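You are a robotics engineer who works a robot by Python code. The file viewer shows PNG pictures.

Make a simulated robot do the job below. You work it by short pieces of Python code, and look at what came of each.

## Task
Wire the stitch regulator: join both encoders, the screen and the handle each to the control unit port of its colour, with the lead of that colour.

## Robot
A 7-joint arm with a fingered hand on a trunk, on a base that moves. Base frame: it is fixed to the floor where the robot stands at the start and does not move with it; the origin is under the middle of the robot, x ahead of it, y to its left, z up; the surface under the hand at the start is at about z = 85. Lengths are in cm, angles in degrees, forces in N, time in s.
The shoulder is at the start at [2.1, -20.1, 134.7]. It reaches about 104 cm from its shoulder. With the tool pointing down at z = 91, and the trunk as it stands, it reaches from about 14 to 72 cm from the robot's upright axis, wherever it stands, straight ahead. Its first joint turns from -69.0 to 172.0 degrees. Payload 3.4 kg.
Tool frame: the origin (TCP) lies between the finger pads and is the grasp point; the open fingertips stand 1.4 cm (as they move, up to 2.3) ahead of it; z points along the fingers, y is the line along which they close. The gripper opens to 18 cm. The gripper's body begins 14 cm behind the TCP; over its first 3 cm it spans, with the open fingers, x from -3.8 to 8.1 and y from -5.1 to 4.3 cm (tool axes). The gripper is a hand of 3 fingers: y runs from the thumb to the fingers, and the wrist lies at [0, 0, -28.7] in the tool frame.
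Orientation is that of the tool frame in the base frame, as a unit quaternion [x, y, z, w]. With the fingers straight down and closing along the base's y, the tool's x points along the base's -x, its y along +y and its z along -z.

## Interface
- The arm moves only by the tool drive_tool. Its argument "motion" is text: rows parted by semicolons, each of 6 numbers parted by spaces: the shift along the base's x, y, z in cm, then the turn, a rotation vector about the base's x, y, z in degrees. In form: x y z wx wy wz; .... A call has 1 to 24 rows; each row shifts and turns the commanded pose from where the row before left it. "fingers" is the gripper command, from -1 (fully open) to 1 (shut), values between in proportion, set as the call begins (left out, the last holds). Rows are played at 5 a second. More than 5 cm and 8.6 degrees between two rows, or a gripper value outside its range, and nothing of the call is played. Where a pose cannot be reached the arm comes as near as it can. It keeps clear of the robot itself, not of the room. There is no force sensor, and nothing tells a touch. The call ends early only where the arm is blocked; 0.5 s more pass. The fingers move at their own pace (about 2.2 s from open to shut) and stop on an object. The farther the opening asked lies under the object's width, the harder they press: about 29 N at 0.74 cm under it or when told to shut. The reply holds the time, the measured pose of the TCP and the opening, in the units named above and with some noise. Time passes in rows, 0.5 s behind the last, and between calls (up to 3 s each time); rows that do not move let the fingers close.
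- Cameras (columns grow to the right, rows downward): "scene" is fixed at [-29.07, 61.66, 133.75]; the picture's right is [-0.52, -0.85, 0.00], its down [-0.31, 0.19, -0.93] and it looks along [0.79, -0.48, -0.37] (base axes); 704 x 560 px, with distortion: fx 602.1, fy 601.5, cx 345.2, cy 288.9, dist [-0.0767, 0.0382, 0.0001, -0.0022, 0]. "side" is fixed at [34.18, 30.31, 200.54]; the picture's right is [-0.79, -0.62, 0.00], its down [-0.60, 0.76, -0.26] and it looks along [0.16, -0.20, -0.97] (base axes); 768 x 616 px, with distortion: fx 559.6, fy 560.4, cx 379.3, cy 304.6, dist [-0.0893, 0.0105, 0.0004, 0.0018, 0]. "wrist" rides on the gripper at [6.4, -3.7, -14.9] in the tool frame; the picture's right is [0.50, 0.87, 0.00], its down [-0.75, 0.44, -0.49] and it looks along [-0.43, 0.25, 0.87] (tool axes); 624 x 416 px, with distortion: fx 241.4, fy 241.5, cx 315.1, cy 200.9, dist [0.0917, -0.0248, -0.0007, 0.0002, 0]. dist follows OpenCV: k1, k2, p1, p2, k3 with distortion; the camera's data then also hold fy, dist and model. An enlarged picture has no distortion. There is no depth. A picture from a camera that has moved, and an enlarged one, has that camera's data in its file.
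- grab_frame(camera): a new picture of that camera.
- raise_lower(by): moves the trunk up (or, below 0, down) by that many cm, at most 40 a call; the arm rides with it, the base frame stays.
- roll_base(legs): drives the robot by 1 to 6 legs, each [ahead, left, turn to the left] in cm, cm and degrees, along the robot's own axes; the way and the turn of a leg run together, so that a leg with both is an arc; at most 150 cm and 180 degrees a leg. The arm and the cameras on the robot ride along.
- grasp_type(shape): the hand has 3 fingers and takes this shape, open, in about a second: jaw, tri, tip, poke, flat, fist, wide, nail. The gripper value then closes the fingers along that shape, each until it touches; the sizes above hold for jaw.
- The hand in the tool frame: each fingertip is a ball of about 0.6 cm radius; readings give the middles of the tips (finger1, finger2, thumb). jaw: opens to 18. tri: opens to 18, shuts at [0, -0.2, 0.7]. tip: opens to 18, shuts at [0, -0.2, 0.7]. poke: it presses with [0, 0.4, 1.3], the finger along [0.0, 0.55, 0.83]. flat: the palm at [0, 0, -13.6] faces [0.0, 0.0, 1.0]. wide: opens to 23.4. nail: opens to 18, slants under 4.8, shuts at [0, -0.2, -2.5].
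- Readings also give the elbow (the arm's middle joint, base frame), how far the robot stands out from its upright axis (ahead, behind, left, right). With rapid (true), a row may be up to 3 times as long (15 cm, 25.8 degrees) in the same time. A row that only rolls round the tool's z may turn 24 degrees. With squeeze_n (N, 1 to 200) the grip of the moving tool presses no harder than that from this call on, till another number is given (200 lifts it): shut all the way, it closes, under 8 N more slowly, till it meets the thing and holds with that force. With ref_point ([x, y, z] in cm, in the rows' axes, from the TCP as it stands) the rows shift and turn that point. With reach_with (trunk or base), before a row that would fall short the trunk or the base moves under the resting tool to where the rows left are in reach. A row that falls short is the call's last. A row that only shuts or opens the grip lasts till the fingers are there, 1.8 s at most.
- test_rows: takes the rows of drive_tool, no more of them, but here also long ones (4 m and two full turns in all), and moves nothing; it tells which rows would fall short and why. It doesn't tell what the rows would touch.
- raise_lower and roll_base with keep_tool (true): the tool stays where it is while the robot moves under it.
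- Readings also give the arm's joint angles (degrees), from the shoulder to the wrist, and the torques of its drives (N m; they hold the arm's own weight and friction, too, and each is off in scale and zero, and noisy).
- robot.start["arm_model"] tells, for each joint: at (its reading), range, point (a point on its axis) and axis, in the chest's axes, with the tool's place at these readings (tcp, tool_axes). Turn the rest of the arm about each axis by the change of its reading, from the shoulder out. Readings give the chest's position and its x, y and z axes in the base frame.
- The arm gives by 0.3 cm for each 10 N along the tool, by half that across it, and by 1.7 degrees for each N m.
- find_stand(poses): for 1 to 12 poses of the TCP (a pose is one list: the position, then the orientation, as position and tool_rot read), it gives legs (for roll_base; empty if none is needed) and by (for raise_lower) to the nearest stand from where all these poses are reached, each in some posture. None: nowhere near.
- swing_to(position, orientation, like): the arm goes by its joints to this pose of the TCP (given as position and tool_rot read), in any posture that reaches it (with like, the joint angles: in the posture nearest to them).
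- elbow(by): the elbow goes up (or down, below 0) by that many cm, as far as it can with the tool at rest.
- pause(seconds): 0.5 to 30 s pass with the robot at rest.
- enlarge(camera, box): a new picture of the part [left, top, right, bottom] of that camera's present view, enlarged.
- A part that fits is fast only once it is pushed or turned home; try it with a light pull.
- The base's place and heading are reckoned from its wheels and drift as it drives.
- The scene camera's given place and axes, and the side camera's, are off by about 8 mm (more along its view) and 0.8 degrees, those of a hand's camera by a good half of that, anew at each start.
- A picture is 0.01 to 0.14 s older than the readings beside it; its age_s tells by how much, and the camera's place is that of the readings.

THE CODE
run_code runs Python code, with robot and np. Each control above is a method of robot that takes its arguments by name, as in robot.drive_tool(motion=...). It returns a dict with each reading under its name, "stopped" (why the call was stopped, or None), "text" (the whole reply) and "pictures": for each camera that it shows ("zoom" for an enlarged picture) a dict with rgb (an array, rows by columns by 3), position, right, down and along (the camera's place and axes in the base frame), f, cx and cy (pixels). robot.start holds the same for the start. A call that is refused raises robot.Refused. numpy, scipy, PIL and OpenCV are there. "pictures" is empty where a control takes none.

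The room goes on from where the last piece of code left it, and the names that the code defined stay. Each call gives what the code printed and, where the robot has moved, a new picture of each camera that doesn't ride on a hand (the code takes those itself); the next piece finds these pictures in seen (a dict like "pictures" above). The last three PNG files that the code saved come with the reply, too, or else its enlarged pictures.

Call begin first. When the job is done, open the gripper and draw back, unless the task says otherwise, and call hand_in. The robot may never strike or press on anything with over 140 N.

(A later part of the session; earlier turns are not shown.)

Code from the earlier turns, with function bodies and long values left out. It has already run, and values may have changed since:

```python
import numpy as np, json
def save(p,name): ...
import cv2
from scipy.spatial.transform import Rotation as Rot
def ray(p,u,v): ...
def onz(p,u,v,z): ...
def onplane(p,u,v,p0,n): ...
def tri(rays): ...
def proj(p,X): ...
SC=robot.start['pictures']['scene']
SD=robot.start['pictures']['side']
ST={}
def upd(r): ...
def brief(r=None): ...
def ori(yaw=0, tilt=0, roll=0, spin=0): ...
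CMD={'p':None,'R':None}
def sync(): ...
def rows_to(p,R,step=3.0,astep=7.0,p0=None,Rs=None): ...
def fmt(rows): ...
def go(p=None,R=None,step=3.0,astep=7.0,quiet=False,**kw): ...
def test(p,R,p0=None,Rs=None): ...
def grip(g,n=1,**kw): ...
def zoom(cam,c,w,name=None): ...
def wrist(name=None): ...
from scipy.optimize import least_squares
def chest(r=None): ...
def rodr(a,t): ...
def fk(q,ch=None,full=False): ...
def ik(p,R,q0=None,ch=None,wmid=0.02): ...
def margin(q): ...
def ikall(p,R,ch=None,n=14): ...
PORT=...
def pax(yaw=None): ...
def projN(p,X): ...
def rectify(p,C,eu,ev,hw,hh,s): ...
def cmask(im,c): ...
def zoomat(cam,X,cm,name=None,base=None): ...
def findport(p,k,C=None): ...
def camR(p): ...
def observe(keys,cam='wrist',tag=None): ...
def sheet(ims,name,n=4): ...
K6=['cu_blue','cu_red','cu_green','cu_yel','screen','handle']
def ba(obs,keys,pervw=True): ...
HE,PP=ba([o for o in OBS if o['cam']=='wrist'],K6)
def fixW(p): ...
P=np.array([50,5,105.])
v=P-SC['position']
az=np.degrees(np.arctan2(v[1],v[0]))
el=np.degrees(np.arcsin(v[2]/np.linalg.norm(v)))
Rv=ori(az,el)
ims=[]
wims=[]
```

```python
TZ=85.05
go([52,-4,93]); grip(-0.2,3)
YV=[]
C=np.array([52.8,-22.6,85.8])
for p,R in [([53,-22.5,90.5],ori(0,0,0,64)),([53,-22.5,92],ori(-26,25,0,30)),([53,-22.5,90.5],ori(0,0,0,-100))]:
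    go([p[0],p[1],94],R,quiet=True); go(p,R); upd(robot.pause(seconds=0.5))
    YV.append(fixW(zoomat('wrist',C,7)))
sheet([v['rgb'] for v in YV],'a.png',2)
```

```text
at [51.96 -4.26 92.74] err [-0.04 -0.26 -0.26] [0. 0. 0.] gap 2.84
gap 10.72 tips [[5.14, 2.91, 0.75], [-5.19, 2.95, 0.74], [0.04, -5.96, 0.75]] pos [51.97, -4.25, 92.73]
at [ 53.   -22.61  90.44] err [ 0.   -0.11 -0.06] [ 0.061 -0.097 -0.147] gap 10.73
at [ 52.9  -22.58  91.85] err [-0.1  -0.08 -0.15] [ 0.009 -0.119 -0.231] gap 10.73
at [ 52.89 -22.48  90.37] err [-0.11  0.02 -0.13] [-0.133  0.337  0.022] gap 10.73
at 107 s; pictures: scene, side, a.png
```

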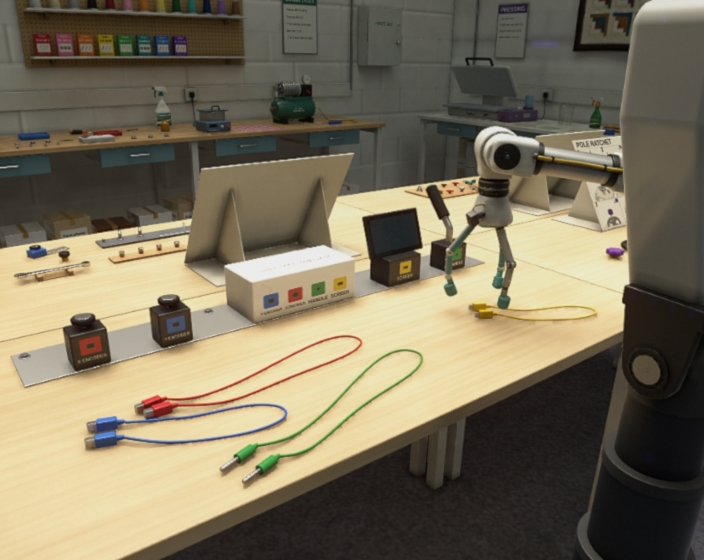

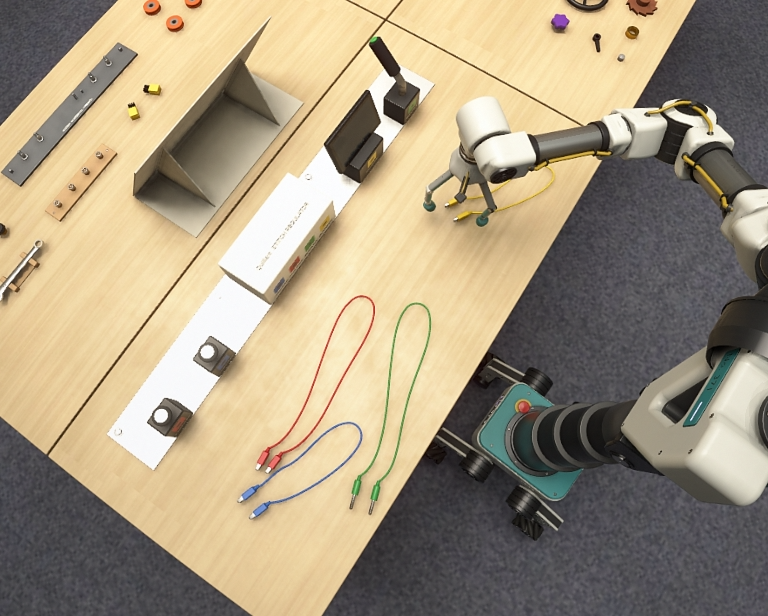

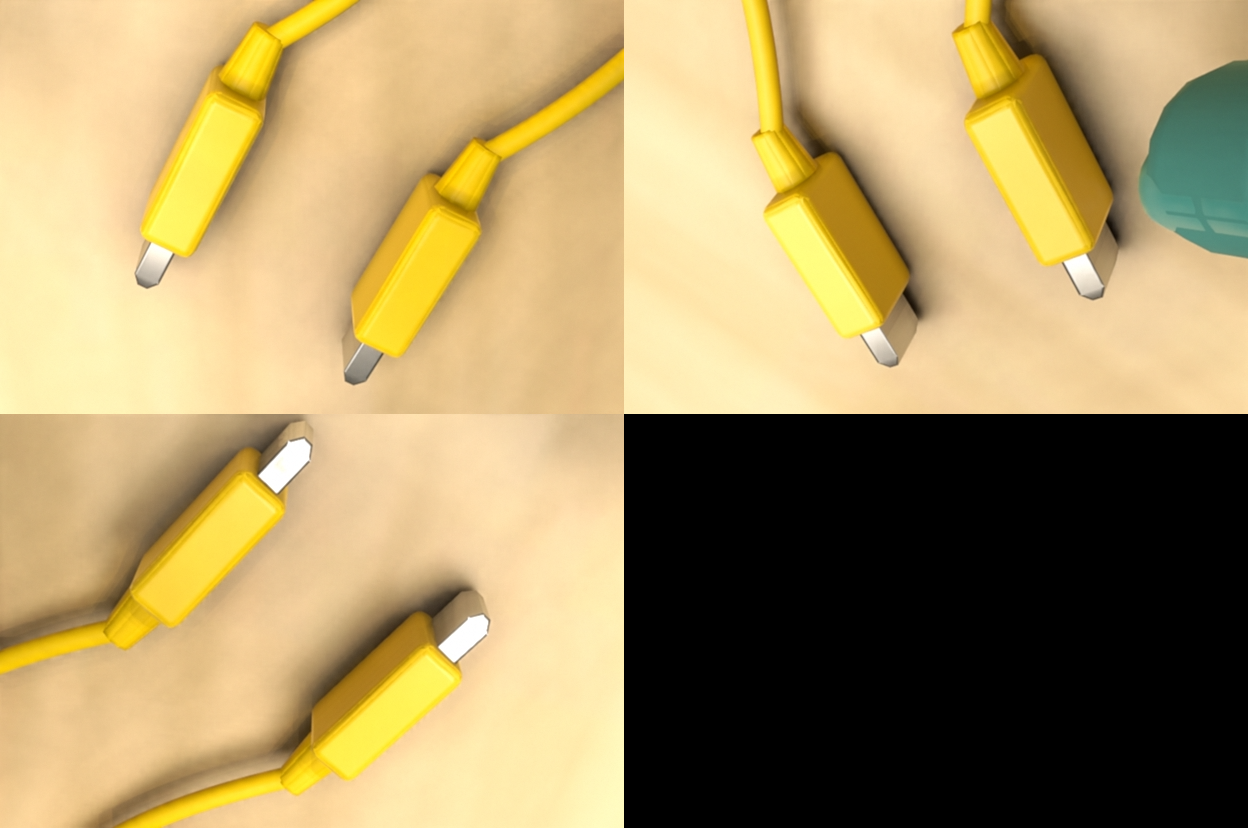

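```python
from scipy.spatial import ConvexHull
from scipy.ndimage import map_coordinates
DIM={'y':dict(L=2.6,W=1.8,T=1.0,S=0.9,w=1.25,t=0.45,rr=0.12,RL=0.9,r1=0.42,r2=0.28),
     'b':dict(L=2.8,W=1.8,T=1.3,S=1.3,w=1.2,t=0.8,rr=0.12,RL=0.9,r1=0.42,r2=0.28),
     'g':dict(L=2.9,W=1.4,T=1.4,S=3.0,w=0.63,t=0.63,rr=0.1,RL=0.9,r1=0.42,r2=0.28,round=True)}
DIM['r']=DIM['b']
_s=np.array([[x,y,z] for x in(0,.5,1) for y in(0,.5,1) for z in(0,.5,1) if max(x,y,z)==1]); _s/=np.linalg.norm(_s,axis=1)[:,None]
SG=np.array([[x,y,z] for x in(-1,1) for y in(-1,1) for z in(-1,1)])
def ring(x,r,n=24): a=np.arange(n)*2*np.pi/n; return np.c_[np.full(n,x),r*np.cos(a),r*np.sin(a)]
def parts(D):
    if D.get('round'):
        r=D['W']/2; body=np.vstack([ring(0,r-D['rr']),ring(-D['rr'],r),ring(-D['L']+D['rr'],r),ring(-D['L'],r-D['rr'])])
        sh=np.vstack([ring(0,D['w']/2),ring(D['S']-.2,D['w']/2),ring(D['S'],D['w']/2-.15)])
    else:
        h=np.array([D['L'],D['W'],D['T']])/2-D['rr']; body=np.vstack([sg*(h+D['rr']*_s) for sg in SG])-[D['L']/2,0,0]
        q=np.array([[1,1],[1,-1],[-1,-1],[-1,1]]); sh=np.vstack([np.c_[np.full(4,x),q*[D['w']/2-c,D['t']/2-c]] for x,c in[(0,0),(D['S']-.2,0),(D['S'],.15)]])
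    return body,sh,np.vstack([ring(-D['L'],D['r1']),ring(-D['L']-D['RL'],D['r2'])])
def pr(p,X): return np.stack(projN(p,X),-1)
def score(im,c):
    f=cv2.GaussianBlur(im,(0,0),0.8).astype('f4')+4; R,G,B=f[...,0],f[...,1],f[...,2]; s=R+G+B
    if c=='y': return (np.minimum(R,G)-B)/np.maximum(R,G)+0.5*(R-B)/R
    if c=='r': return (R-G)/R*1.3
    if c=='b': return np.clip((B-R)/np.maximum(B,R),-0.15,1)*1.2
    if c=='g': return np.clip((G-R)/np.maximum(G,R),-0.1,1)*1.5
def teal(im):
    h=cv2.cvtColor(cv2.GaussianBlur(im,(0,0),1.2),cv2.COLOR_RGB2HSV); m=(h[...,0]>72)&(h[...,0]<97)&(h[...,1]>45)
    m=cv2.morphologyEx(m.astype('u1'),cv2.MORPH_OPEN,np.ones((5,5),'u1')); return cv2.dilate(m,np.ones((9,9),'u1'))>0
def plugR(yaw,pitch=0,roll=0): return Rot.from_euler('ZYX',[yaw,-pitch,roll],degrees=True)
def pang(R): a=R.as_euler('ZYX',degrees=True); return np.array([a[0],-a[1],a[2]])
def edgepts(p,c,D,X,R,rad):
    key='_sc'+c
    if key not in p: p[key]=score(p['rgb'],c); p['_teal']=teal(p['rgb'])
    Ps=parts(D); U=[pr(p,X+R.apply(P)) for P in Ps]; Hs=[ConvexHull(u).vertices for u in U]; out=[]; H,W=p[key].shape
    sc=p['f']/((X-p['position'])@p['along']); k=max(3,int(rad*sc)); ss=np.arange(-k,k+.1,.5)
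    for pi in (0,2):
        u=U[pi]; hv=Hs[pi]; acc=0
        for i0,i1 in zip(hv,np.roll(hv,-1)):
            e=u[i1]-u[i0]; l=np.linalg.norm(e)
            if l<1e-6: continue
            n=np.array([e[1],-e[0]])/l; stp=0.12*sc
            while acc<l:
                a=acc/l; acc+=stp; q=u[i0]+a*e
                if not(k<q[0]<W-k-1 and k<q[1]<H-k-1): continue
                if any(cv2.pointPolygonTest(U[j][Hs[j]].astype('f4'),(float(q[0]),float(q[1])),True)>-0.06*sc for j in range(3) if j!=pi and (j!=1 or pi!=0)): continue
                if pi==2 and (Ps[2][i0][0]*(1-a)+Ps[2][i1][0]*a)<-D['L']-D['RL']+0.08: continue
                if pi==0 and (p['position']-X)@R.apply([1,0,0])>0 and cv2.pointPolygonTest(U[1][Hs[1]].astype('f4'),(float(q[0]),float(q[1])),True)>-0.06*sc: continue
                Q=q+ss[:,None]*n; v=map_coordinates(p[key],[Q[:,1],Q[:,0]],order=1); g=(v[:-6]-v[6:]); 
                j=np.argmax(g*(1-0.4*(ss[3:-3]/k)**2))
                if g[j]<0.10: continue
                qq=Q[j+3]
                if p['_teal'][int(qq[1]),int(qq[0])] or p['_teal'][int(q[1]),int(q[0])]: continue
                out.append((pi,i0,i1,a,qq[0],qq[1],n[0],n[1],sc))
            acc-=l
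    return np.array(out).reshape(-1,9)
def fitplug(views,c,X,R,free=(),D=None,prior=None,pts=(),rads=(.45,.3,.2,.12,.08,.06),verb=True):
    # prior: sigmas for (x,y,z, rx,ry,rz in plug frame) about the start value ; pts: (view, model point, (u,v))
    D=dict(D or DIM[c]); X0=np.array(X,float); R0_=R; sig=np.array(prior if prior is not None else [1,1,1,20,20,20],float)
    x=np.r_[np.zeros(6),[D[k] for k in free]]
    def un(x):
        d=dict(D); d.update(dict(zip(free,x[6:])))
        if d.get('round'): d['T']=d['W']
        return X0+x[:3],R0_*Rot.from_rotvec(x[3:6],degrees=True),d
    for rad in rads:
        Xc,Rc,d=un(x); E=[edgepts(p,c,d,Xc,Rc,rad) for p in views]
        def f(x):
            Xc,Rc,d=un(x); Ps=parts(d); AP=np.vstack(Ps); off=np.array([0,len(Ps[0]),len(Ps[0])+len(Ps[1])]); res=[]
            for p,e in zip(views,E):
                if not len(e): continue
                o=off[e[:,0].astype(int)]; M=AP[o+e[:,1].astype(int)]*(1-e[:,3:4])+AP[o+e[:,2].astype(int)]*e[:,3:4]
                res.append(((pr(p,Xc+Rc.apply(M))-e[:,4:6])*e[:,6:8]).sum(1)/e[:,8]/max(0.025,rad/4))
            for p,m,uv in pts:
                sc=p['f']/((Xc-p['position'])@p['along']); res.append(np.repeat((pr(p,Xc+Rc.apply(m))-uv)/sc/0.03,4))
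            return np.concatenate(res+[x[:6]/sig])
        s=least_squares(f,x,loss='soft_l1',x_scale=np.r_[1,1,1,30,30,30,np.ones(len(free))]); x=s.x
    Xc,Rc,d=un(x); sd=np.sqrt(np.diag(np.linalg.inv(s.jac.T@s.jac)))*2
    if verb: print('X',Xc,'ypr',pang(Rc),{k:round(d[k],3) for k in free},'n',[len(e) for e in E],'rms %.3f'%(np.sqrt(np.mean(s.fun[:-6]**2))*.025),'sd',sd[:6])
    for p,e in zip(views,E): p['_E']=e
    return Xc,Rc,d
def draw(p,c,plugs,D=None,marks=(),sc=1):
    im=p['rgb'].copy()
    if sc!=1: im=cv2.resize(im,None,fx=sc,fy=sc,interpolation=cv2.INTER_CUBIC)
    for X,R in plugs:
        for P in parts(D or DIM[c]):
            u=(pr(p,X+R.apply(P))+.5)*sc-.5; cv2.polylines(im,[np.round(u[ConvexHull(u).vertices]*16).astype('i4')],True,(255,0,255),1,cv2.LINE_AA,4)
    for M in marks:
        u=(pr(p,np.array(M))+.5)*sc-.5; cv2.drawMarker(im,(int(round(u[0])),int(round(u[1]))),(0,255,255),0,12,1)
    return im
PL={}
for nm,(a,b) in {'y1':((168,247),(240,100)),'y2':((379,347),(455,216))}.items():
    A=onz(YV[0],*a,TZ+1.8);B=onz(YV[0],*b,TZ+1.8); d=A-B; print(A,B,np.linalg.norm(d))
    X,R,D=fitplug(YV,'y',A-[0,0,.9],plugR(np.degrees(np.arctan2(d[1],d[0])),0,90),free=('L','W','T')); PL[nm]=(X,R)
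sheet([draw(v,'y',[PL['y1'],PL['y2']],D) for v in YV],'a.png',2)
```

```text
[ 55.028 -22.158  86.85 ] [ 53.956 -24.664  86.85 ] 2.725597924027403
X [ 55.05  -22.11   85.953] ypr [66.222  0.259 91.857] {'L': np.float64(2.77), 'W': np.float64(1.804), 'T': np.float64(0.918)} n [69, 80, 61] rms 0.014 sd [0.012 0.013 0.026 0.665 0.314 0.732]
[ 51.427 -20.543  86.85 ] [ 50.441 -22.99   86.85 ] 2.6381890480141217
X [ 51.446 -20.459  85.838] ypr [65.75  -0.808 90.718] {'L': np.float64(2.751), 'W': np.float64(1.84), 'T': np.float64(0.951)} n [73, 78, 57] rms 0.013 sd [0.01  0.014 0.025 0.403 0.247 0.71 ]
at 107 s; pictures: a.png
```

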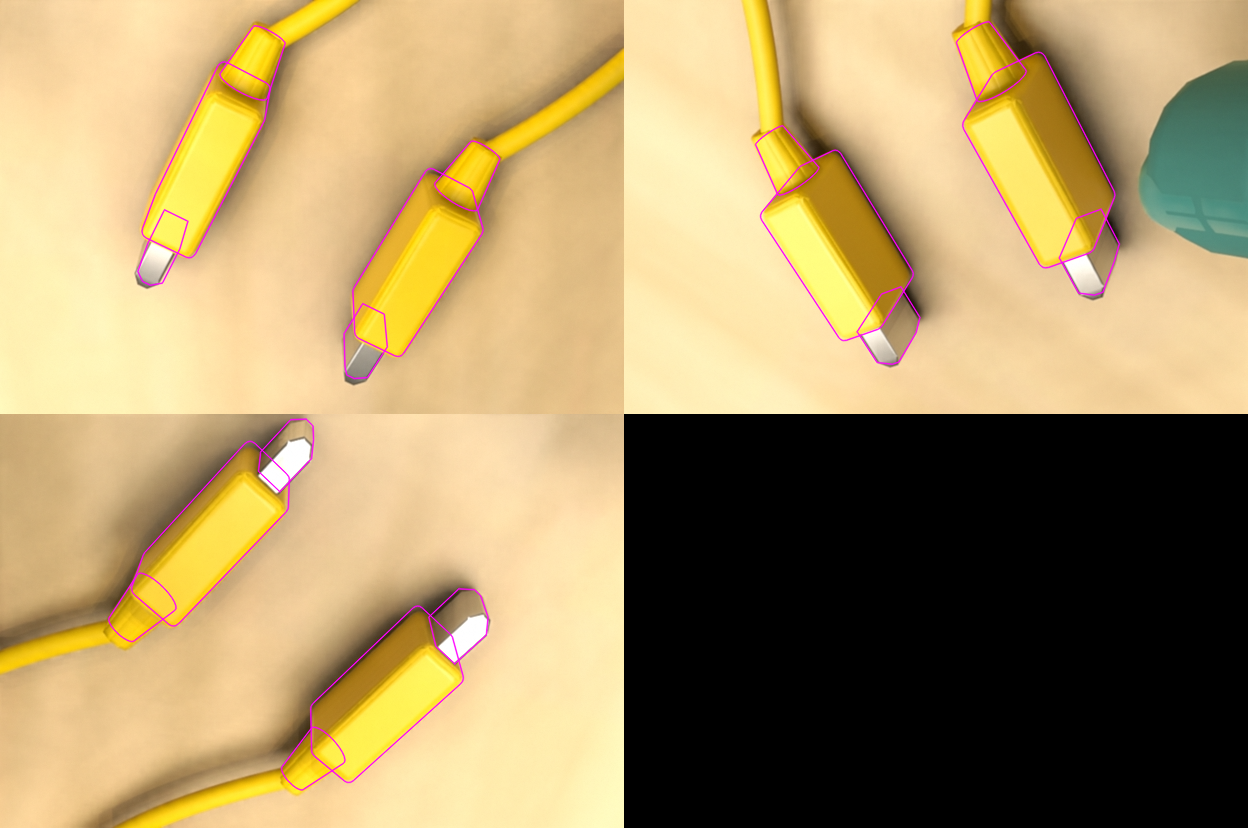

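```python
DIM['y'].update(L=2.72,W=1.8,T=0.91,S=0.95,RL=1.0,r1=0.40,r2=0.27)
for nm in ['y1','y2']:
    X,R,_=fitplug(YV,'y',*PL[nm]); PL[nm]=(X,R)
go([50,-25,100],ori(0,0,0,0)); go([44,-42,105])
CAL={'scene':np.zeros(6),'side':np.zeros(6)}
def fixF(p,cam):
    p=dict(p); c=CAL[cam]; p['position']=p['position']+c[:3]; R=Rot.from_rotvec(c[3:],degrees=True).as_matrix()@camR(p); p['right'],p['down'],p['along']=R.T; return p
def look(cam,X,cm=7):
    b=fixW(wrist()) if cam=='wrist' else fixF({'scene':SC,'side':SD}[cam],cam)
    p=zoomat(cam,X,cm,base=b)
    if p is None: return None
    p=fixW(p) if cam=='wrist' else fixF(p,cam); p['cam']=cam; return p
# rough correction from hand-picked pixels first
CORR={'scene':[(PORT['cu_blue'],(271,300)),(PORT['cu_yel'],(340,284)),(PORT['screen'],(405,267)),(PORT['handle'],(457,255)),(PL['y1'][0]-PL['y1'][1].apply([1.36,0,0]),(479.5,306.5)),(PL['y2'][0]-PL['y2'][1].apply([1.36,0,0]),(486,314.5))],
'side':[(PORT['cu_blue'],(279,287)),(PORT['cu_red'],(295,264)),(PORT['cu_green'],(310,243)),(PORT['cu_yel'],(325,223)),(PL['y1'][0]-PL['y1'][1].apply([1.36,0,0]),(454,202)),(PL['y2'][0]-PL['y2'][1].apply([1.36,0,0]),(463,215))]}
def calfix(cam,sig=1.0):
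    b={'scene':SC,'side':SD}[cam]
    def f(x):
        CAL[cam]=x; p=fixF(b,cam); return np.r_[np.concatenate([(proj(p,X)-uv)/sig for X,uv in CORR[cam]]),x[:3]/0.8,x[3:]/0.8]
    s=least_squares(f,CAL[cam].copy()); CAL[cam]=s.x; print(cam,s.x,s.fun[:-6]*sig)
for cam in CAL: calfix(cam)
ims=[]
for cam in CAL:
    b={'scene':SC,'side':SD}[cam]; new=[]
    for k in K6:
        p=look(cam,PORT[k],7.5); X,im=findport(p,k); ims.append(im)
        if X is not None: new.append((PORT[k],proj(fixF(b,cam),X)))
    p=look(cam,[53,-22.5,86],8)
    for nm in ['y1','y2']:
        X,R,_=fitplug([p],'y',*PL[nm],prior=[.3,.3,.3,.5,.5,.5]); new.append((PL[nm][0],proj(fixF(b,cam),X)))
    ims.append(draw(p,'y',[(X,R)])[140:420,190:510])
    CORR[cam]=new; calfix(cam,0.25)
sheet(ims,'a.png')
```

```text
X [ 55.042 -22.122  85.964] ypr [66.165  0.329 92.073] {} n [67, 81, 60] rms 0.014 sd [0.011 0.01  0.024 0.446 0.327 0.736]
X [ 51.442 -20.465  85.866] ypr [65.753 -0.602 91.441] {} n [75, 76, 58] rms 0.018 sd [0.011 0.011 0.03  0.484 0.273 0.781]
at [ 49.76 -25.1   99.68] err [-0.24 -0.1  -0.32] [0.    0.115 0.115] gap 10.73
at [ 43.77 -42.18 104.91] err [-0.23 -0.18 -0.09] [0.115 0.115 0.   ] gap 10.73
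scene [-0.15   0.124  0.232 -0.819 -0.281 -0.173] [-0.236  0.436 -0.17  -0.505  0.445  0.373  0.042 -0.34   0.086  0.066
 -0.111 -0.128]
side [-0.034  0.24   0.425 -0.072  0.078 -0.161] [ 0.183 -1.146 -0.358  0.539 -0.242  0.681 -0.393  0.269  0.556 -0.972
  0.256  0.653]
X [ 55.291 -22.268  85.829] ypr [66.367  0.052 92.114] {} n [57] rms 0.014 sd [0.392 0.399 0.224 0.984 1.01  0.55 ]
X [ 51.851 -20.826  85.727] ypr [65.65  -0.013 91.457] {} n [55] rms 0.015 sd [0.523 0.555 0.324 0.98  0.969 0.64 ]
scene [-0.279  0.197  0.647 -0.676 -0.189 -0.19 ] [ 0.049 -0.002  0.024 -0.061 -0.035 -0.009 -0.119  0.071 -0.06   0.049
  0.048  0.022  0.155 -0.287 -0.064  0.211]
X [ 55.103 -21.874  85.878] ypr [65.756  0.352 91.915] {} n [65] rms 0.014 sd [0.097 0.254 0.54  0.638 0.539 0.904]
X [ 51.482 -20.221  85.932] ypr [65.343 -0.647 91.689] {} n [63] rms 0.015 sd [0.08  0.246 0.539 0.658 0.529 0.903]
side [-0.44   0.628  0.999 -0.252  0.04   0.021] [ 0.048  0.046 -0.05   0.03  -0.048 -0.009 -0.011 -0.096  0.167 -0.063
 -0.104  0.098]
at 113 s; pictures: scene, side, a.png
```

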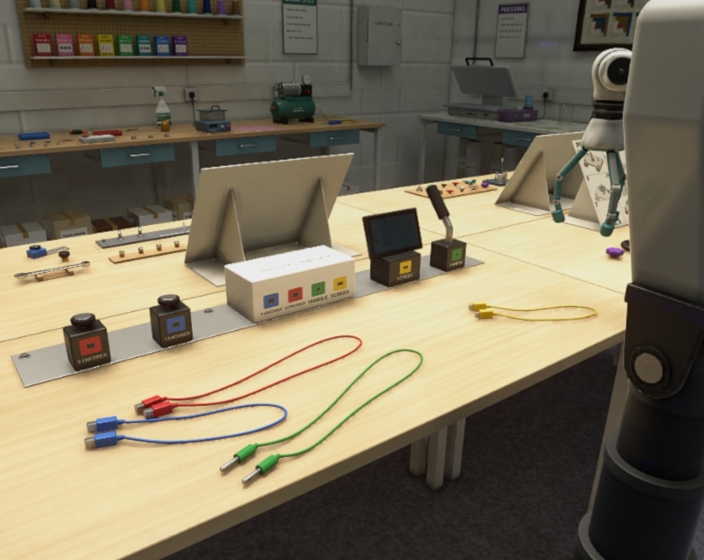

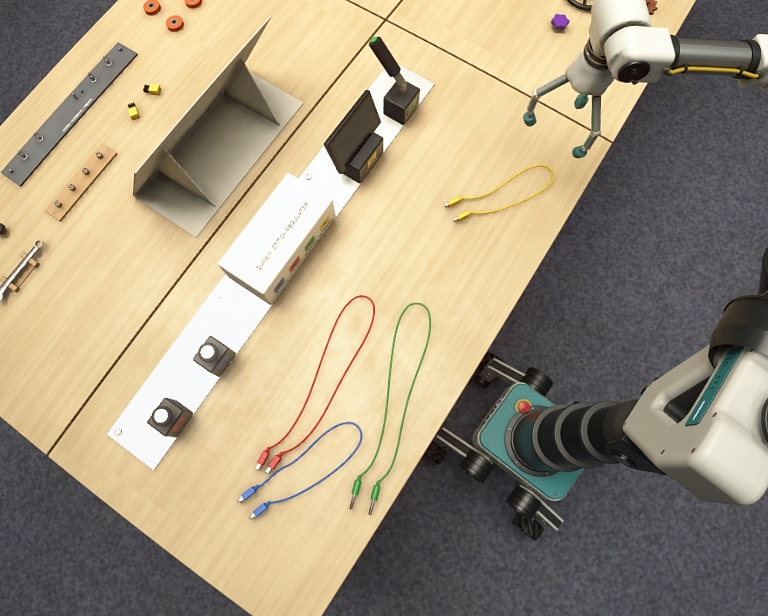

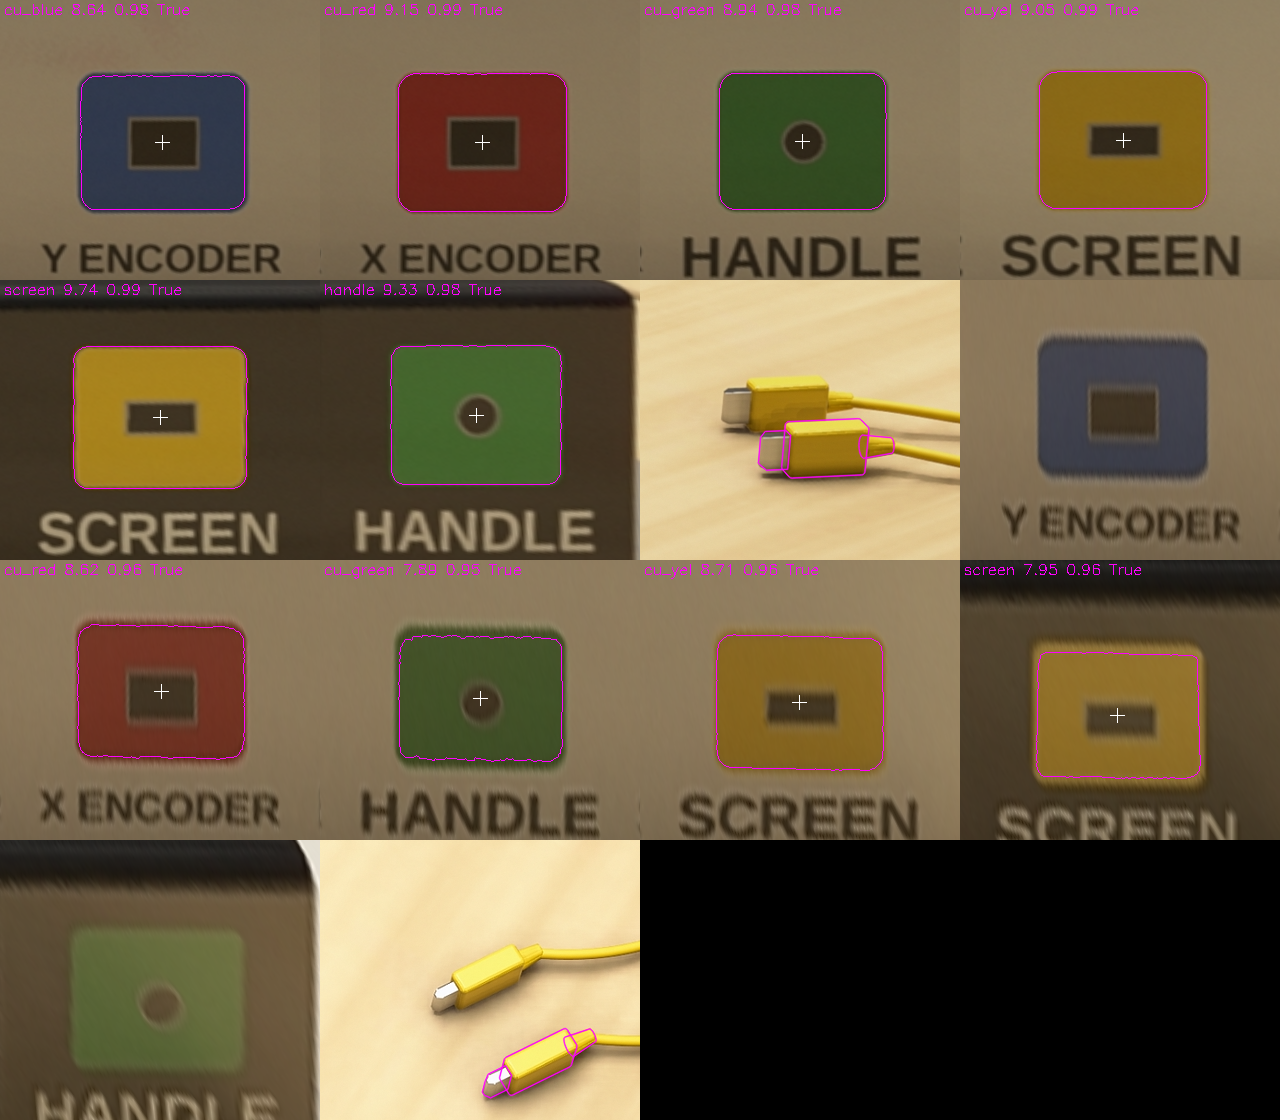

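```python
SCc,SDc=fixF(SC,'scene'),fixF(SD,'side')
def zpix(u,v): return 210+u*190/768, 420+v*190/768-(152-120)/2
init={'b1':((140,376),(185,340)),'b2':((186,445),(232,408)),'r1':((209,238),(236,192)),'r2':((250,252),(283,208)),'g1':((587,358),(601,302)),'g2':((662,380),(676,324))}
ims=[]
for nm,(a,b) in init.items():
    c=nm[0]; h=TZ+(0.7 if c=='g' else 0.9)
    A=onz(SDc,*zpix(*a),h+.4);B=onz(SDc,*zpix(*b),h+.4); d=A-B; A[2]=h
    V=[look('scene',A,8),look('side',A,8)]
    X,R,D=fitplug(V,c,A,plugR(np.degrees(np.arctan2(d[1],d[0])),0,90),free=('L','W') if c=='g' else ('L','W','T'),prior=[1,1,.5,3,3,10],rads=(.6,.45,.3,.2,.12,.08,.06)); PL[nm]=(X,R)
    ims+=[draw(v,c,[(X,R)],D)[130:430,190:530] for v in V]
sheet(ims,'a.png')
ims=[]
for k in ['encY','encX']:
    PORT[k]=onz(SCc,*{'encY':(176,325),'encX':(90,346)}[k],89.55)
    p=look('scene',PORT[k],7.5); X,im=findport(p,k); ims.append(im); d=X-p['position']; PORT[k]=p['position']+d*(89.55-p['position'][2])/d[2]; print(k,PORT[k])
n,t,u=pax(); print({k:(round(float(v@n),2),round(float(v@t),2)) for k,v in PORT.items()})
ims=[]
for k in ['encX','encY','cu_red','screen','handle']:
    p=look('side',PORT[k]+n*2,14); ims.append(rectify(p,np.r_[PORT[k][:2],92.0]+n*2,-t,-n,7,6,0.035))
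sheet(ims,'b.png',3)
```

```text
X [49.66  53.929 85.862] ypr [76.463 -0.508 88.975] {'L': np.float64(2.712), 'W': np.float64(1.538), 'T': np.float64(1.22)} n [84, 76] rms 0.016 sd [0.014 0.014 0.019 1.933 0.436 0.563]
X [45.791 54.851 85.871] ypr [76.514 -0.073 89.84 ] {'L': np.float64(2.709), 'W': np.float64(1.547), 'T': np.float64(1.227)} n [84, 75] rms 0.014 sd [0.014 0.014 0.018 1.611 0.421 0.556]
X [51.247 46.9   85.964] ypr [100.503   0.678  91.015] {'L': np.float64(2.723), 'W': np.float64(1.424), 'T': np.float64(1.281)} n [49, 76] rms 0.013 sd [0.017 0.016 0.031 3.695 0.501 0.791]
X [49.217 46.021 86.052] ypr [90.782  2.742 83.161] {'L': np.float64(2.715), 'W': np.float64(2.773), 'T': np.float64(1.25)} n [55, 75] rms 0.025 sd [0.017 0.018 0.029 1.259 0.518 0.688]
X [32.738 39.621 85.733] ypr [112.553  -0.267  91.971] {'L': np.float64(2.808), 'W': np.float64(1.377)} n [55, 77] rms 0.012 sd [0.015 0.015 0.027 4.67  0.399 0.728]
X [29.14  38.113 85.724] ypr [112.511  -0.276  92.512] {'L': np.float64(2.817), 'W': np.float64(1.353)} n [57, 75] rms 0.013 sd [0.015 0.015 0.027 7.569 0.383 0.775]
encY [69.813 35.973 89.55 ]
encX [68.578 50.896 89.55 ]
{'cu_blue': (72.53, 10.22), 'cu_red': (72.52, 4.63), 'cu_green': (72.53, -0.96), 'cu_yel': (72.53, -6.55), 'screen': (72.52, -25.16), 'handle': (72.47, -42.15), 'encY': (72.68, 29.75), 'encX': (72.75, 44.72)}
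at 113 s; pictures: a.png, b.png
```

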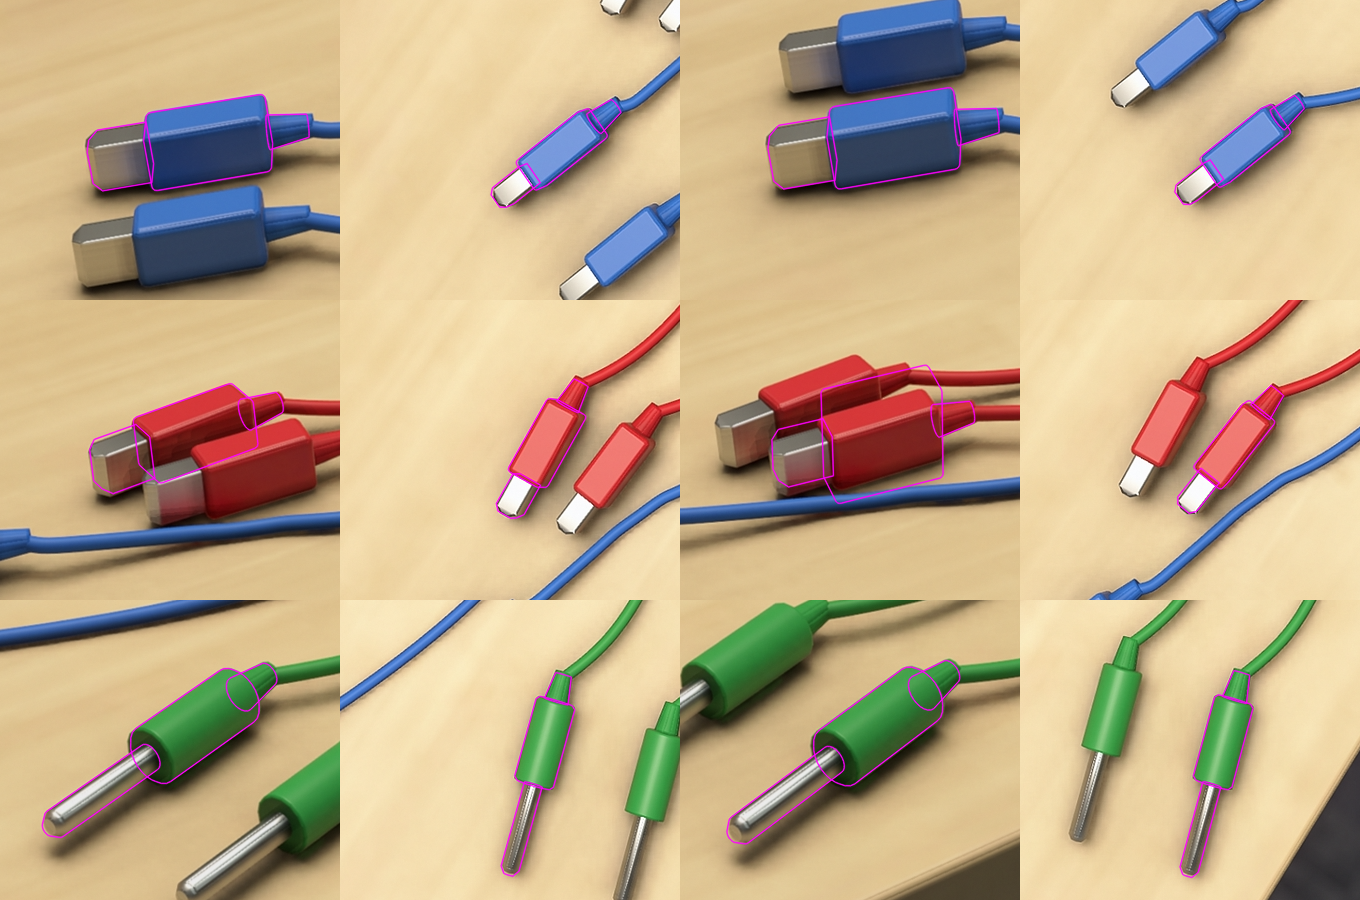

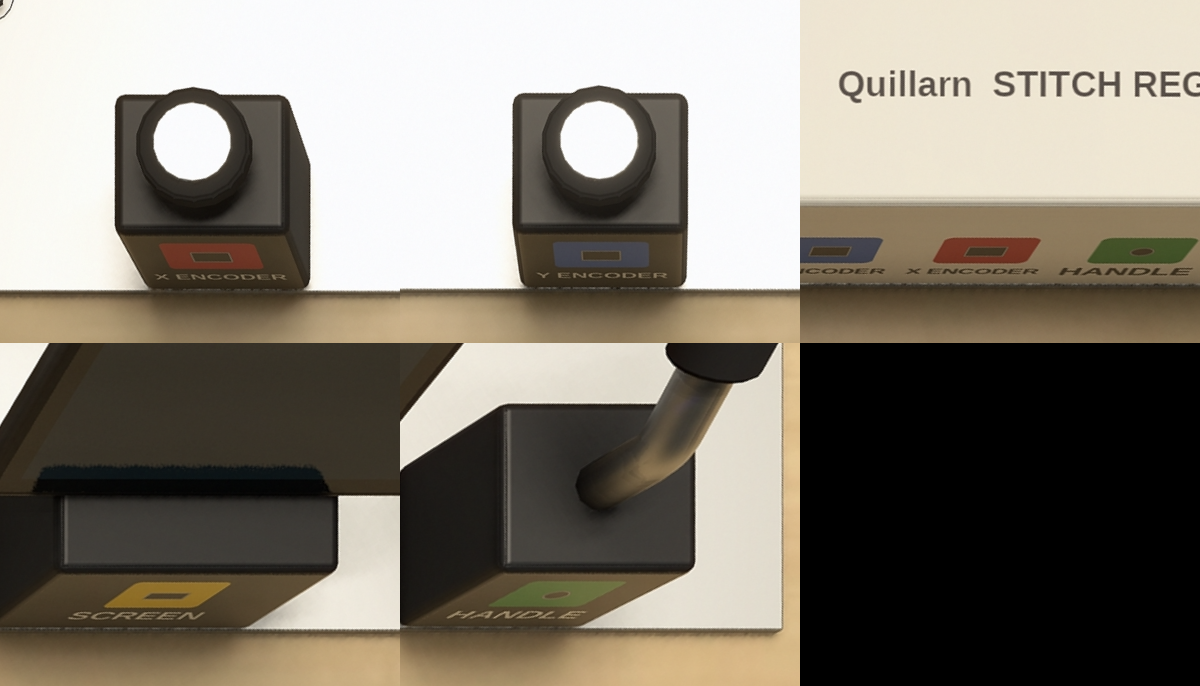

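```python
DIM['b'].update(L=2.71,W=1.57,T=1.23,S=1.32,RL=1.0,r1=0.40,r2=0.27); DIM['g'].update(L=2.8,W=1.38,T=1.38,S=2.95,w=0.58,t=0.58,RL=1.0,r1=0.40,r2=0.27)
def fine(p,R=None,tol=0.06,n=4,step=1.5,**kw):
    p=np.array(p,float); R=CMD['R'] if R is None else R
    r=go(p,R,step=step,quiet=True,**kw)
    for i in range(n):
        if r['stopped']: break
        e=p-ST['p']
        if np.linalg.norm(e)<tol: break
        r=go(CMD['p']+np.clip(e*0.7,-.3,.3),R,quiet=True)
    print('fine: err',ST['p']-p,'off',CMD['p']-p,'iters',i); return r
def tips(r=None):
    r=r or ST['r']; return np.array(r['position'])+Rot.from_quat(r['tool_rot']).apply(r['fingertips'])
def tipmodel(gap):
    r=(gap+1.2)/2; return np.array([[.866*r,.5*r,.7],[-.866*r,.5*r,.7],[0,-r,.7]])
def hv(yaw): return np.array([np.cos(np.radians(yaw)),np.sin(np.radians(yaw)),0])
FY=[150,30,-90]
def pushori(fi,pushyaw,tilt=15):
    d=hv(pushyaw); s=(pushyaw+180-FY[fi]+180)%360-180
    return Rot.from_rotvec(np.cross(d,[0,0,1])*np.radians(tilt))*ori(0,0,0,s)
grip(0.1,3)
X,R=PL['y1']; yaw=pang(R)[0]; Cb=X-R.apply([1.36,0,0]); d=hv(yaw-90)
Rp=pushori(0,yaw-90); tm=tipmodel(ST['r']['finger_gap']); print(Rp.apply(tm))
B0=np.r_[(Cb-d*(0.455+0.6+0.45))[:2],TZ+1.35]; P0=B0-Rp.apply(tm[0])
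go([48,-30,100],Rp); go(P0+[0,0,5],Rp); fine(P0+[0,0,1.5]); fine(P0); print(tips(),B0)
sheet([look('scene',Cb,8)['rgb'],look('wrist',Cb,8)['rgb']],'a.png',2)
```

```text
gap 8.11 tips [[4.0, 2.41, 0.67], [-4.16, 2.36, 0.7], [-0.03, -4.69, 0.68]] pos [43.72, -42.19, 104.92]
[[-3.947  1.744 -1.881]
 [ 3.851  2.706 -0.074]
 [ 0.593 -4.669 -0.074]]
at [ 48.01 -30.05  99.5 ] err [ 0.01 -0.05 -0.5 ] [ 0.121  0.382 -0.158] gap 8.11
at [ 56.99 -24.78  92.78] err [-0.073 -0.278 -0.501] [-0.328  0.024 -0.077] gap 8.11
at [ 57.03 -24.6   89.7 ] err [-0.117 -0.185 -0.482] [-0.109 -0.071  0.069] gap 8.11
fine: err [-0.043  0.112  0.149] off [0.107 0.156 0.458] iters 3
at [ 56.84 -24.48  88.12] err [-0.267 -0.019 -0.461] [-0.109 -0.071  0.069] gap 8.11
fine: err [-0.063 -0.138 -0.061] off [0.065 0.072 0.358] iters 3
[[ 53.069 -22.816  86.356]
 [ 60.969 -21.882  88.171]
 [ 57.626 -29.337  88.187]] [ 53.116 -22.758  86.4  ]
at 123 s; pictures: scene, side, a.png
```

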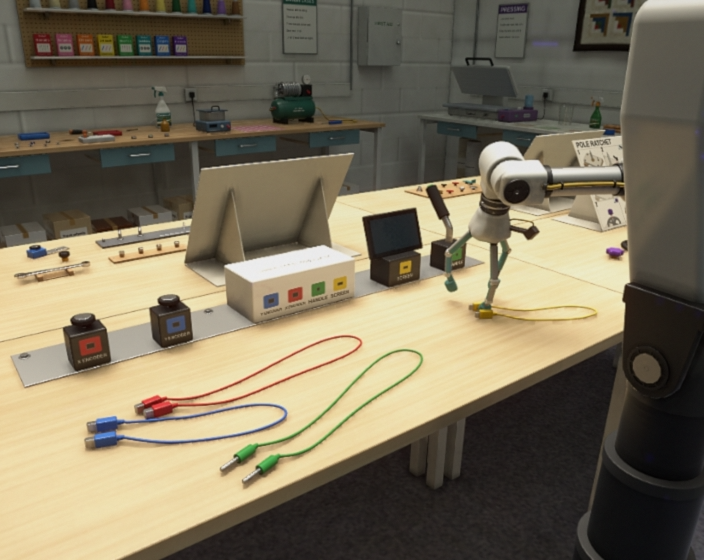

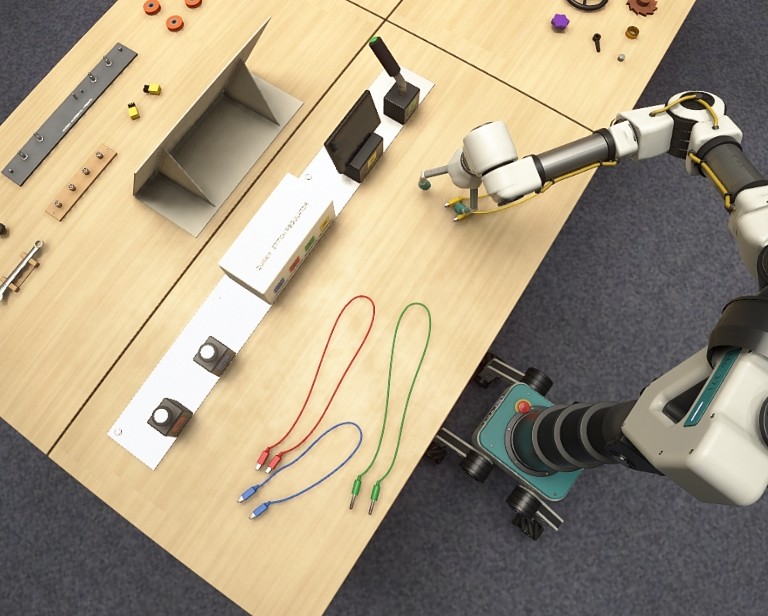

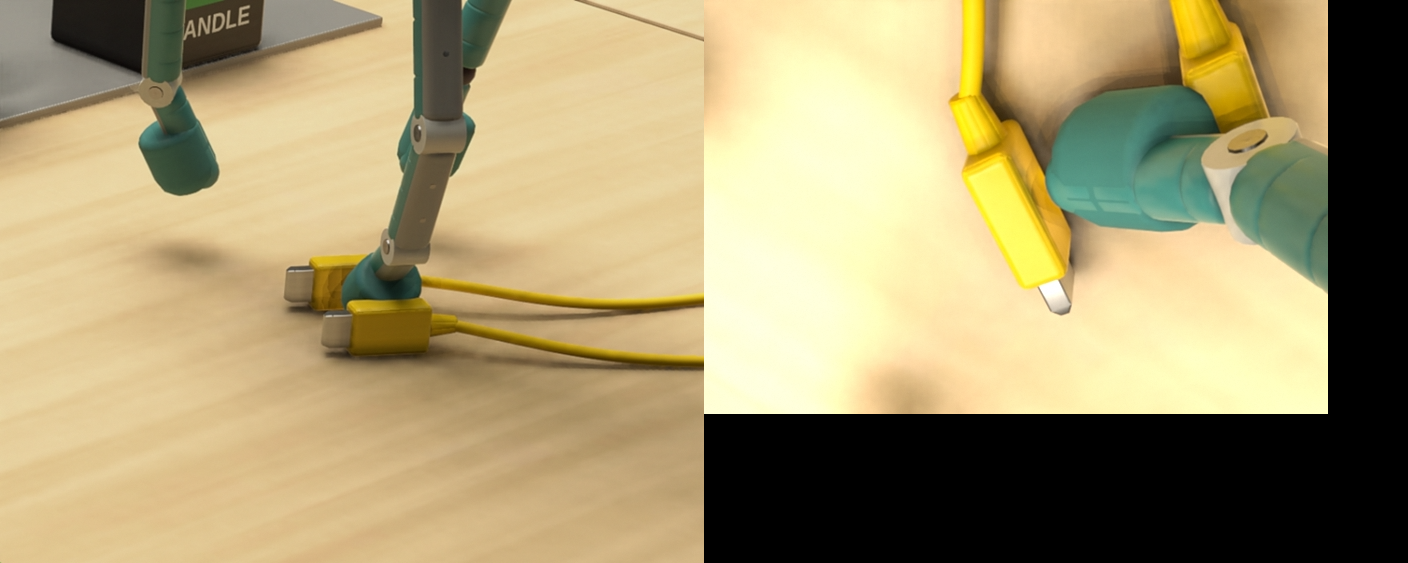

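```python
def rel(d,R=None,step=1.0,**kw):
    r=go(CMD['p']+np.array(d,float),R,step=step,quiet=True,**kw); return r
ims=[]
for s,dz in [(0.8,0.1),(0.5,0.1),(0.5,0.0)]:
    rel(d*s+[0,0,dz],step=0.3); print(tips()[0]-B0); ims.append(look('wrist',Cb+d,8)['rgb'])
rel(-d*0.4+[0,0,0.5]); rel([0,0,3]); ims.append(look('wrist',Cb+d*0,9)['rgb'])
sheet(ims,'a.png',2); save(look('scene',Cb,8),'b.png')
```

```text
[ 0.612 -0.148  0.036]
at [ 58.21 -25.2   88.4 ] err [-0.107 -0.245 -0.439] [-0.109 -0.071  0.069] gap 8.12
[ 1.162 -0.618  0.136]
at [ 58.54 -25.28  88.29] err [-0.235 -0.123 -0.549] [-0.109 -0.071  0.069] gap 8.12
[ 1.492 -0.698  0.026]
at [ 58.28 -25.15  88.85] err [-0.129 -0.154 -0.489] [-0.109 -0.071  0.069] gap 8.12
at [ 58.2  -24.96  91.73] err [-0.209  0.036 -0.609] [-0.109 -0.071  0.069] gap 8.12
at 128 s; pictures: scene, side, a.png, b.png
```

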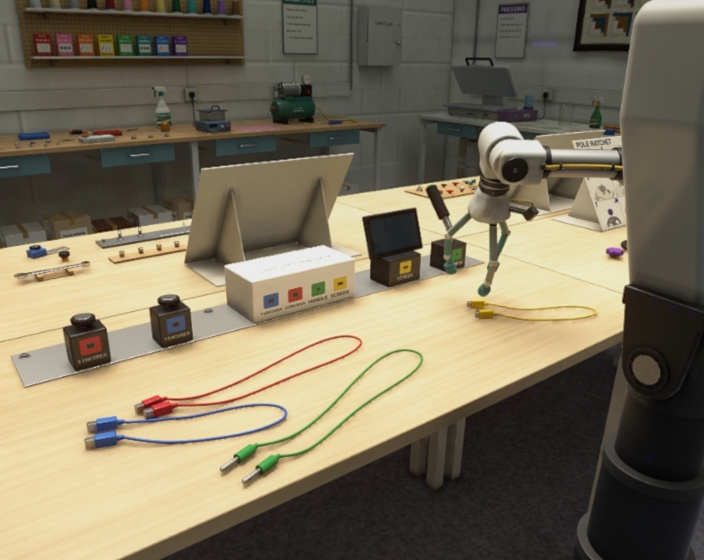

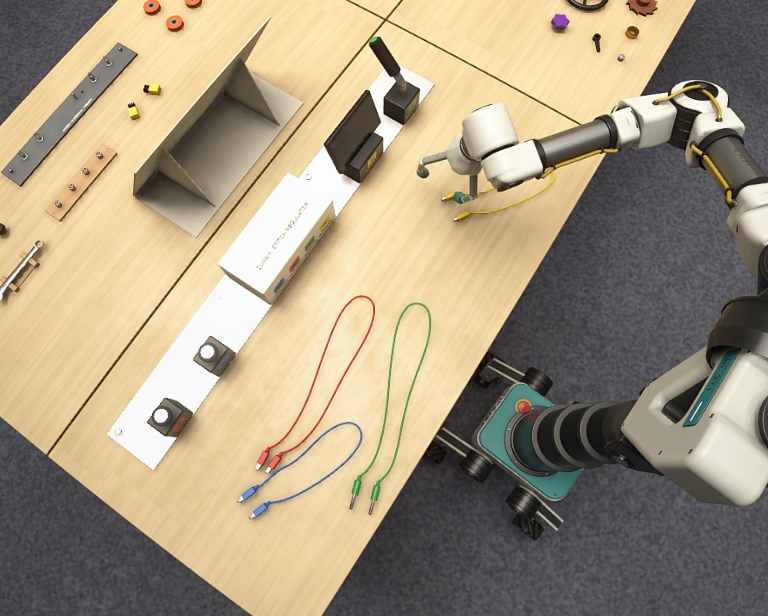

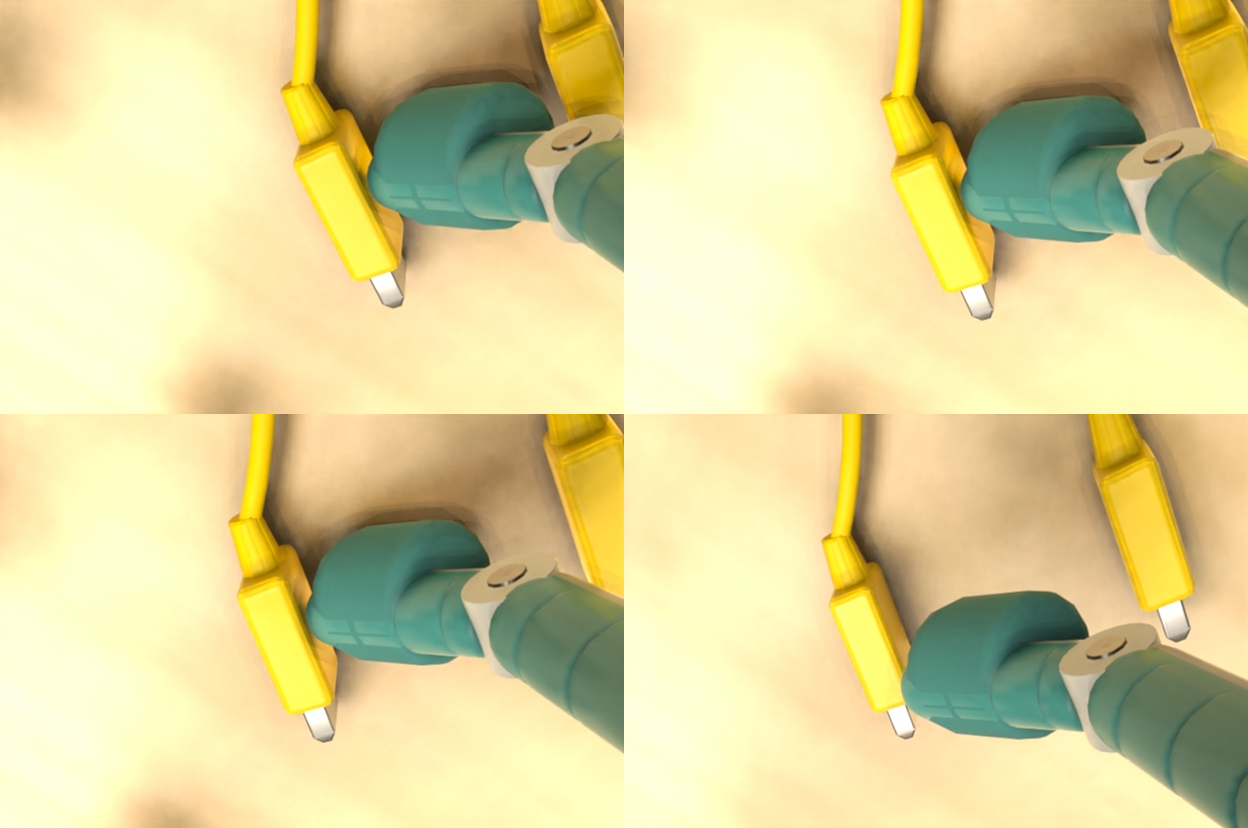

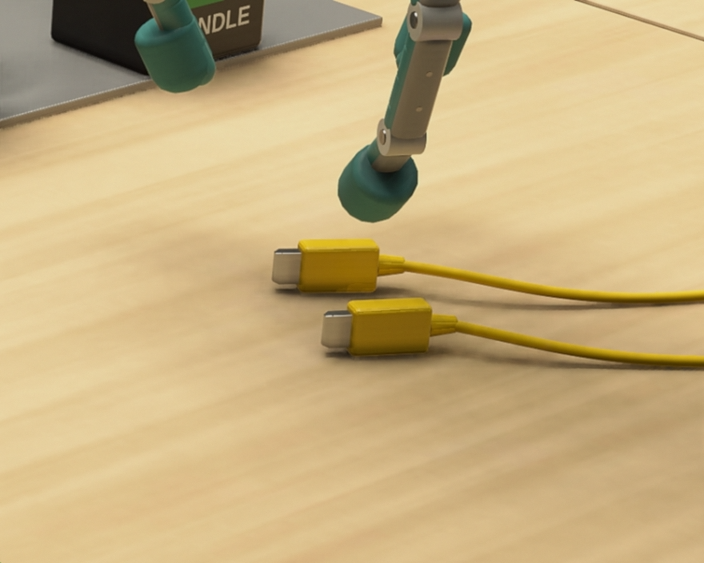

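```python
def findplug(nm,cams=('wrist','scene','side'),X=None,R=None,name='a.png',cm=8,**kw):
    c=nm[0]; X=PL[nm][0] if X is None else np.array(X,float); R=PL[nm][1] if R is None else R
    V=[look(k,X-R.apply([1.0,0,0]),cm) for k in cams]; V=[v for v in V if v is not None]
    X,R,_=fitplug(V,c,X,R,**kw); PL[nm]=(X,R); ST['V']=V
    if name: show(V,c,[(X,R)],name)
    return X,R
def crop(p,im,X,h=200,w=230):
    u=pr(p,X); H,W=im.shape[:2]; x=int(np.clip(u[0]-w,0,max(0,W-2*w))); y=int(np.clip(u[1]-h,0,max(0,H-2*h))); return im[y:y+2*h,x:x+2*w]
def show(V,c,plugs,name,marks=()):
    X=plugs[0][0]-plugs[0][1].apply([1,0,0]); sheet([crop(v,draw(v,c,plugs,marks=marks),X) for v in V],name,3)
rel([0,0,1.0]-d*1.5)
X,R=findplug('y1',X=PL['y1'][0]+d*1.1)
```

```text
at [ 56.86 -24.6   92.84] err [-0.177 -0.21  -0.499] [-0.109 -0.071  0.069] gap 8.12
X [ 56.456 -22.797  85.95 ] ypr [61.601  0.34  91.803] {} n [76, 71, 60] rms 0.021 sd [0.013 0.013 0.02  0.58  0.404 0.522]
at 128 s; pictures: scene, side, a.png
```

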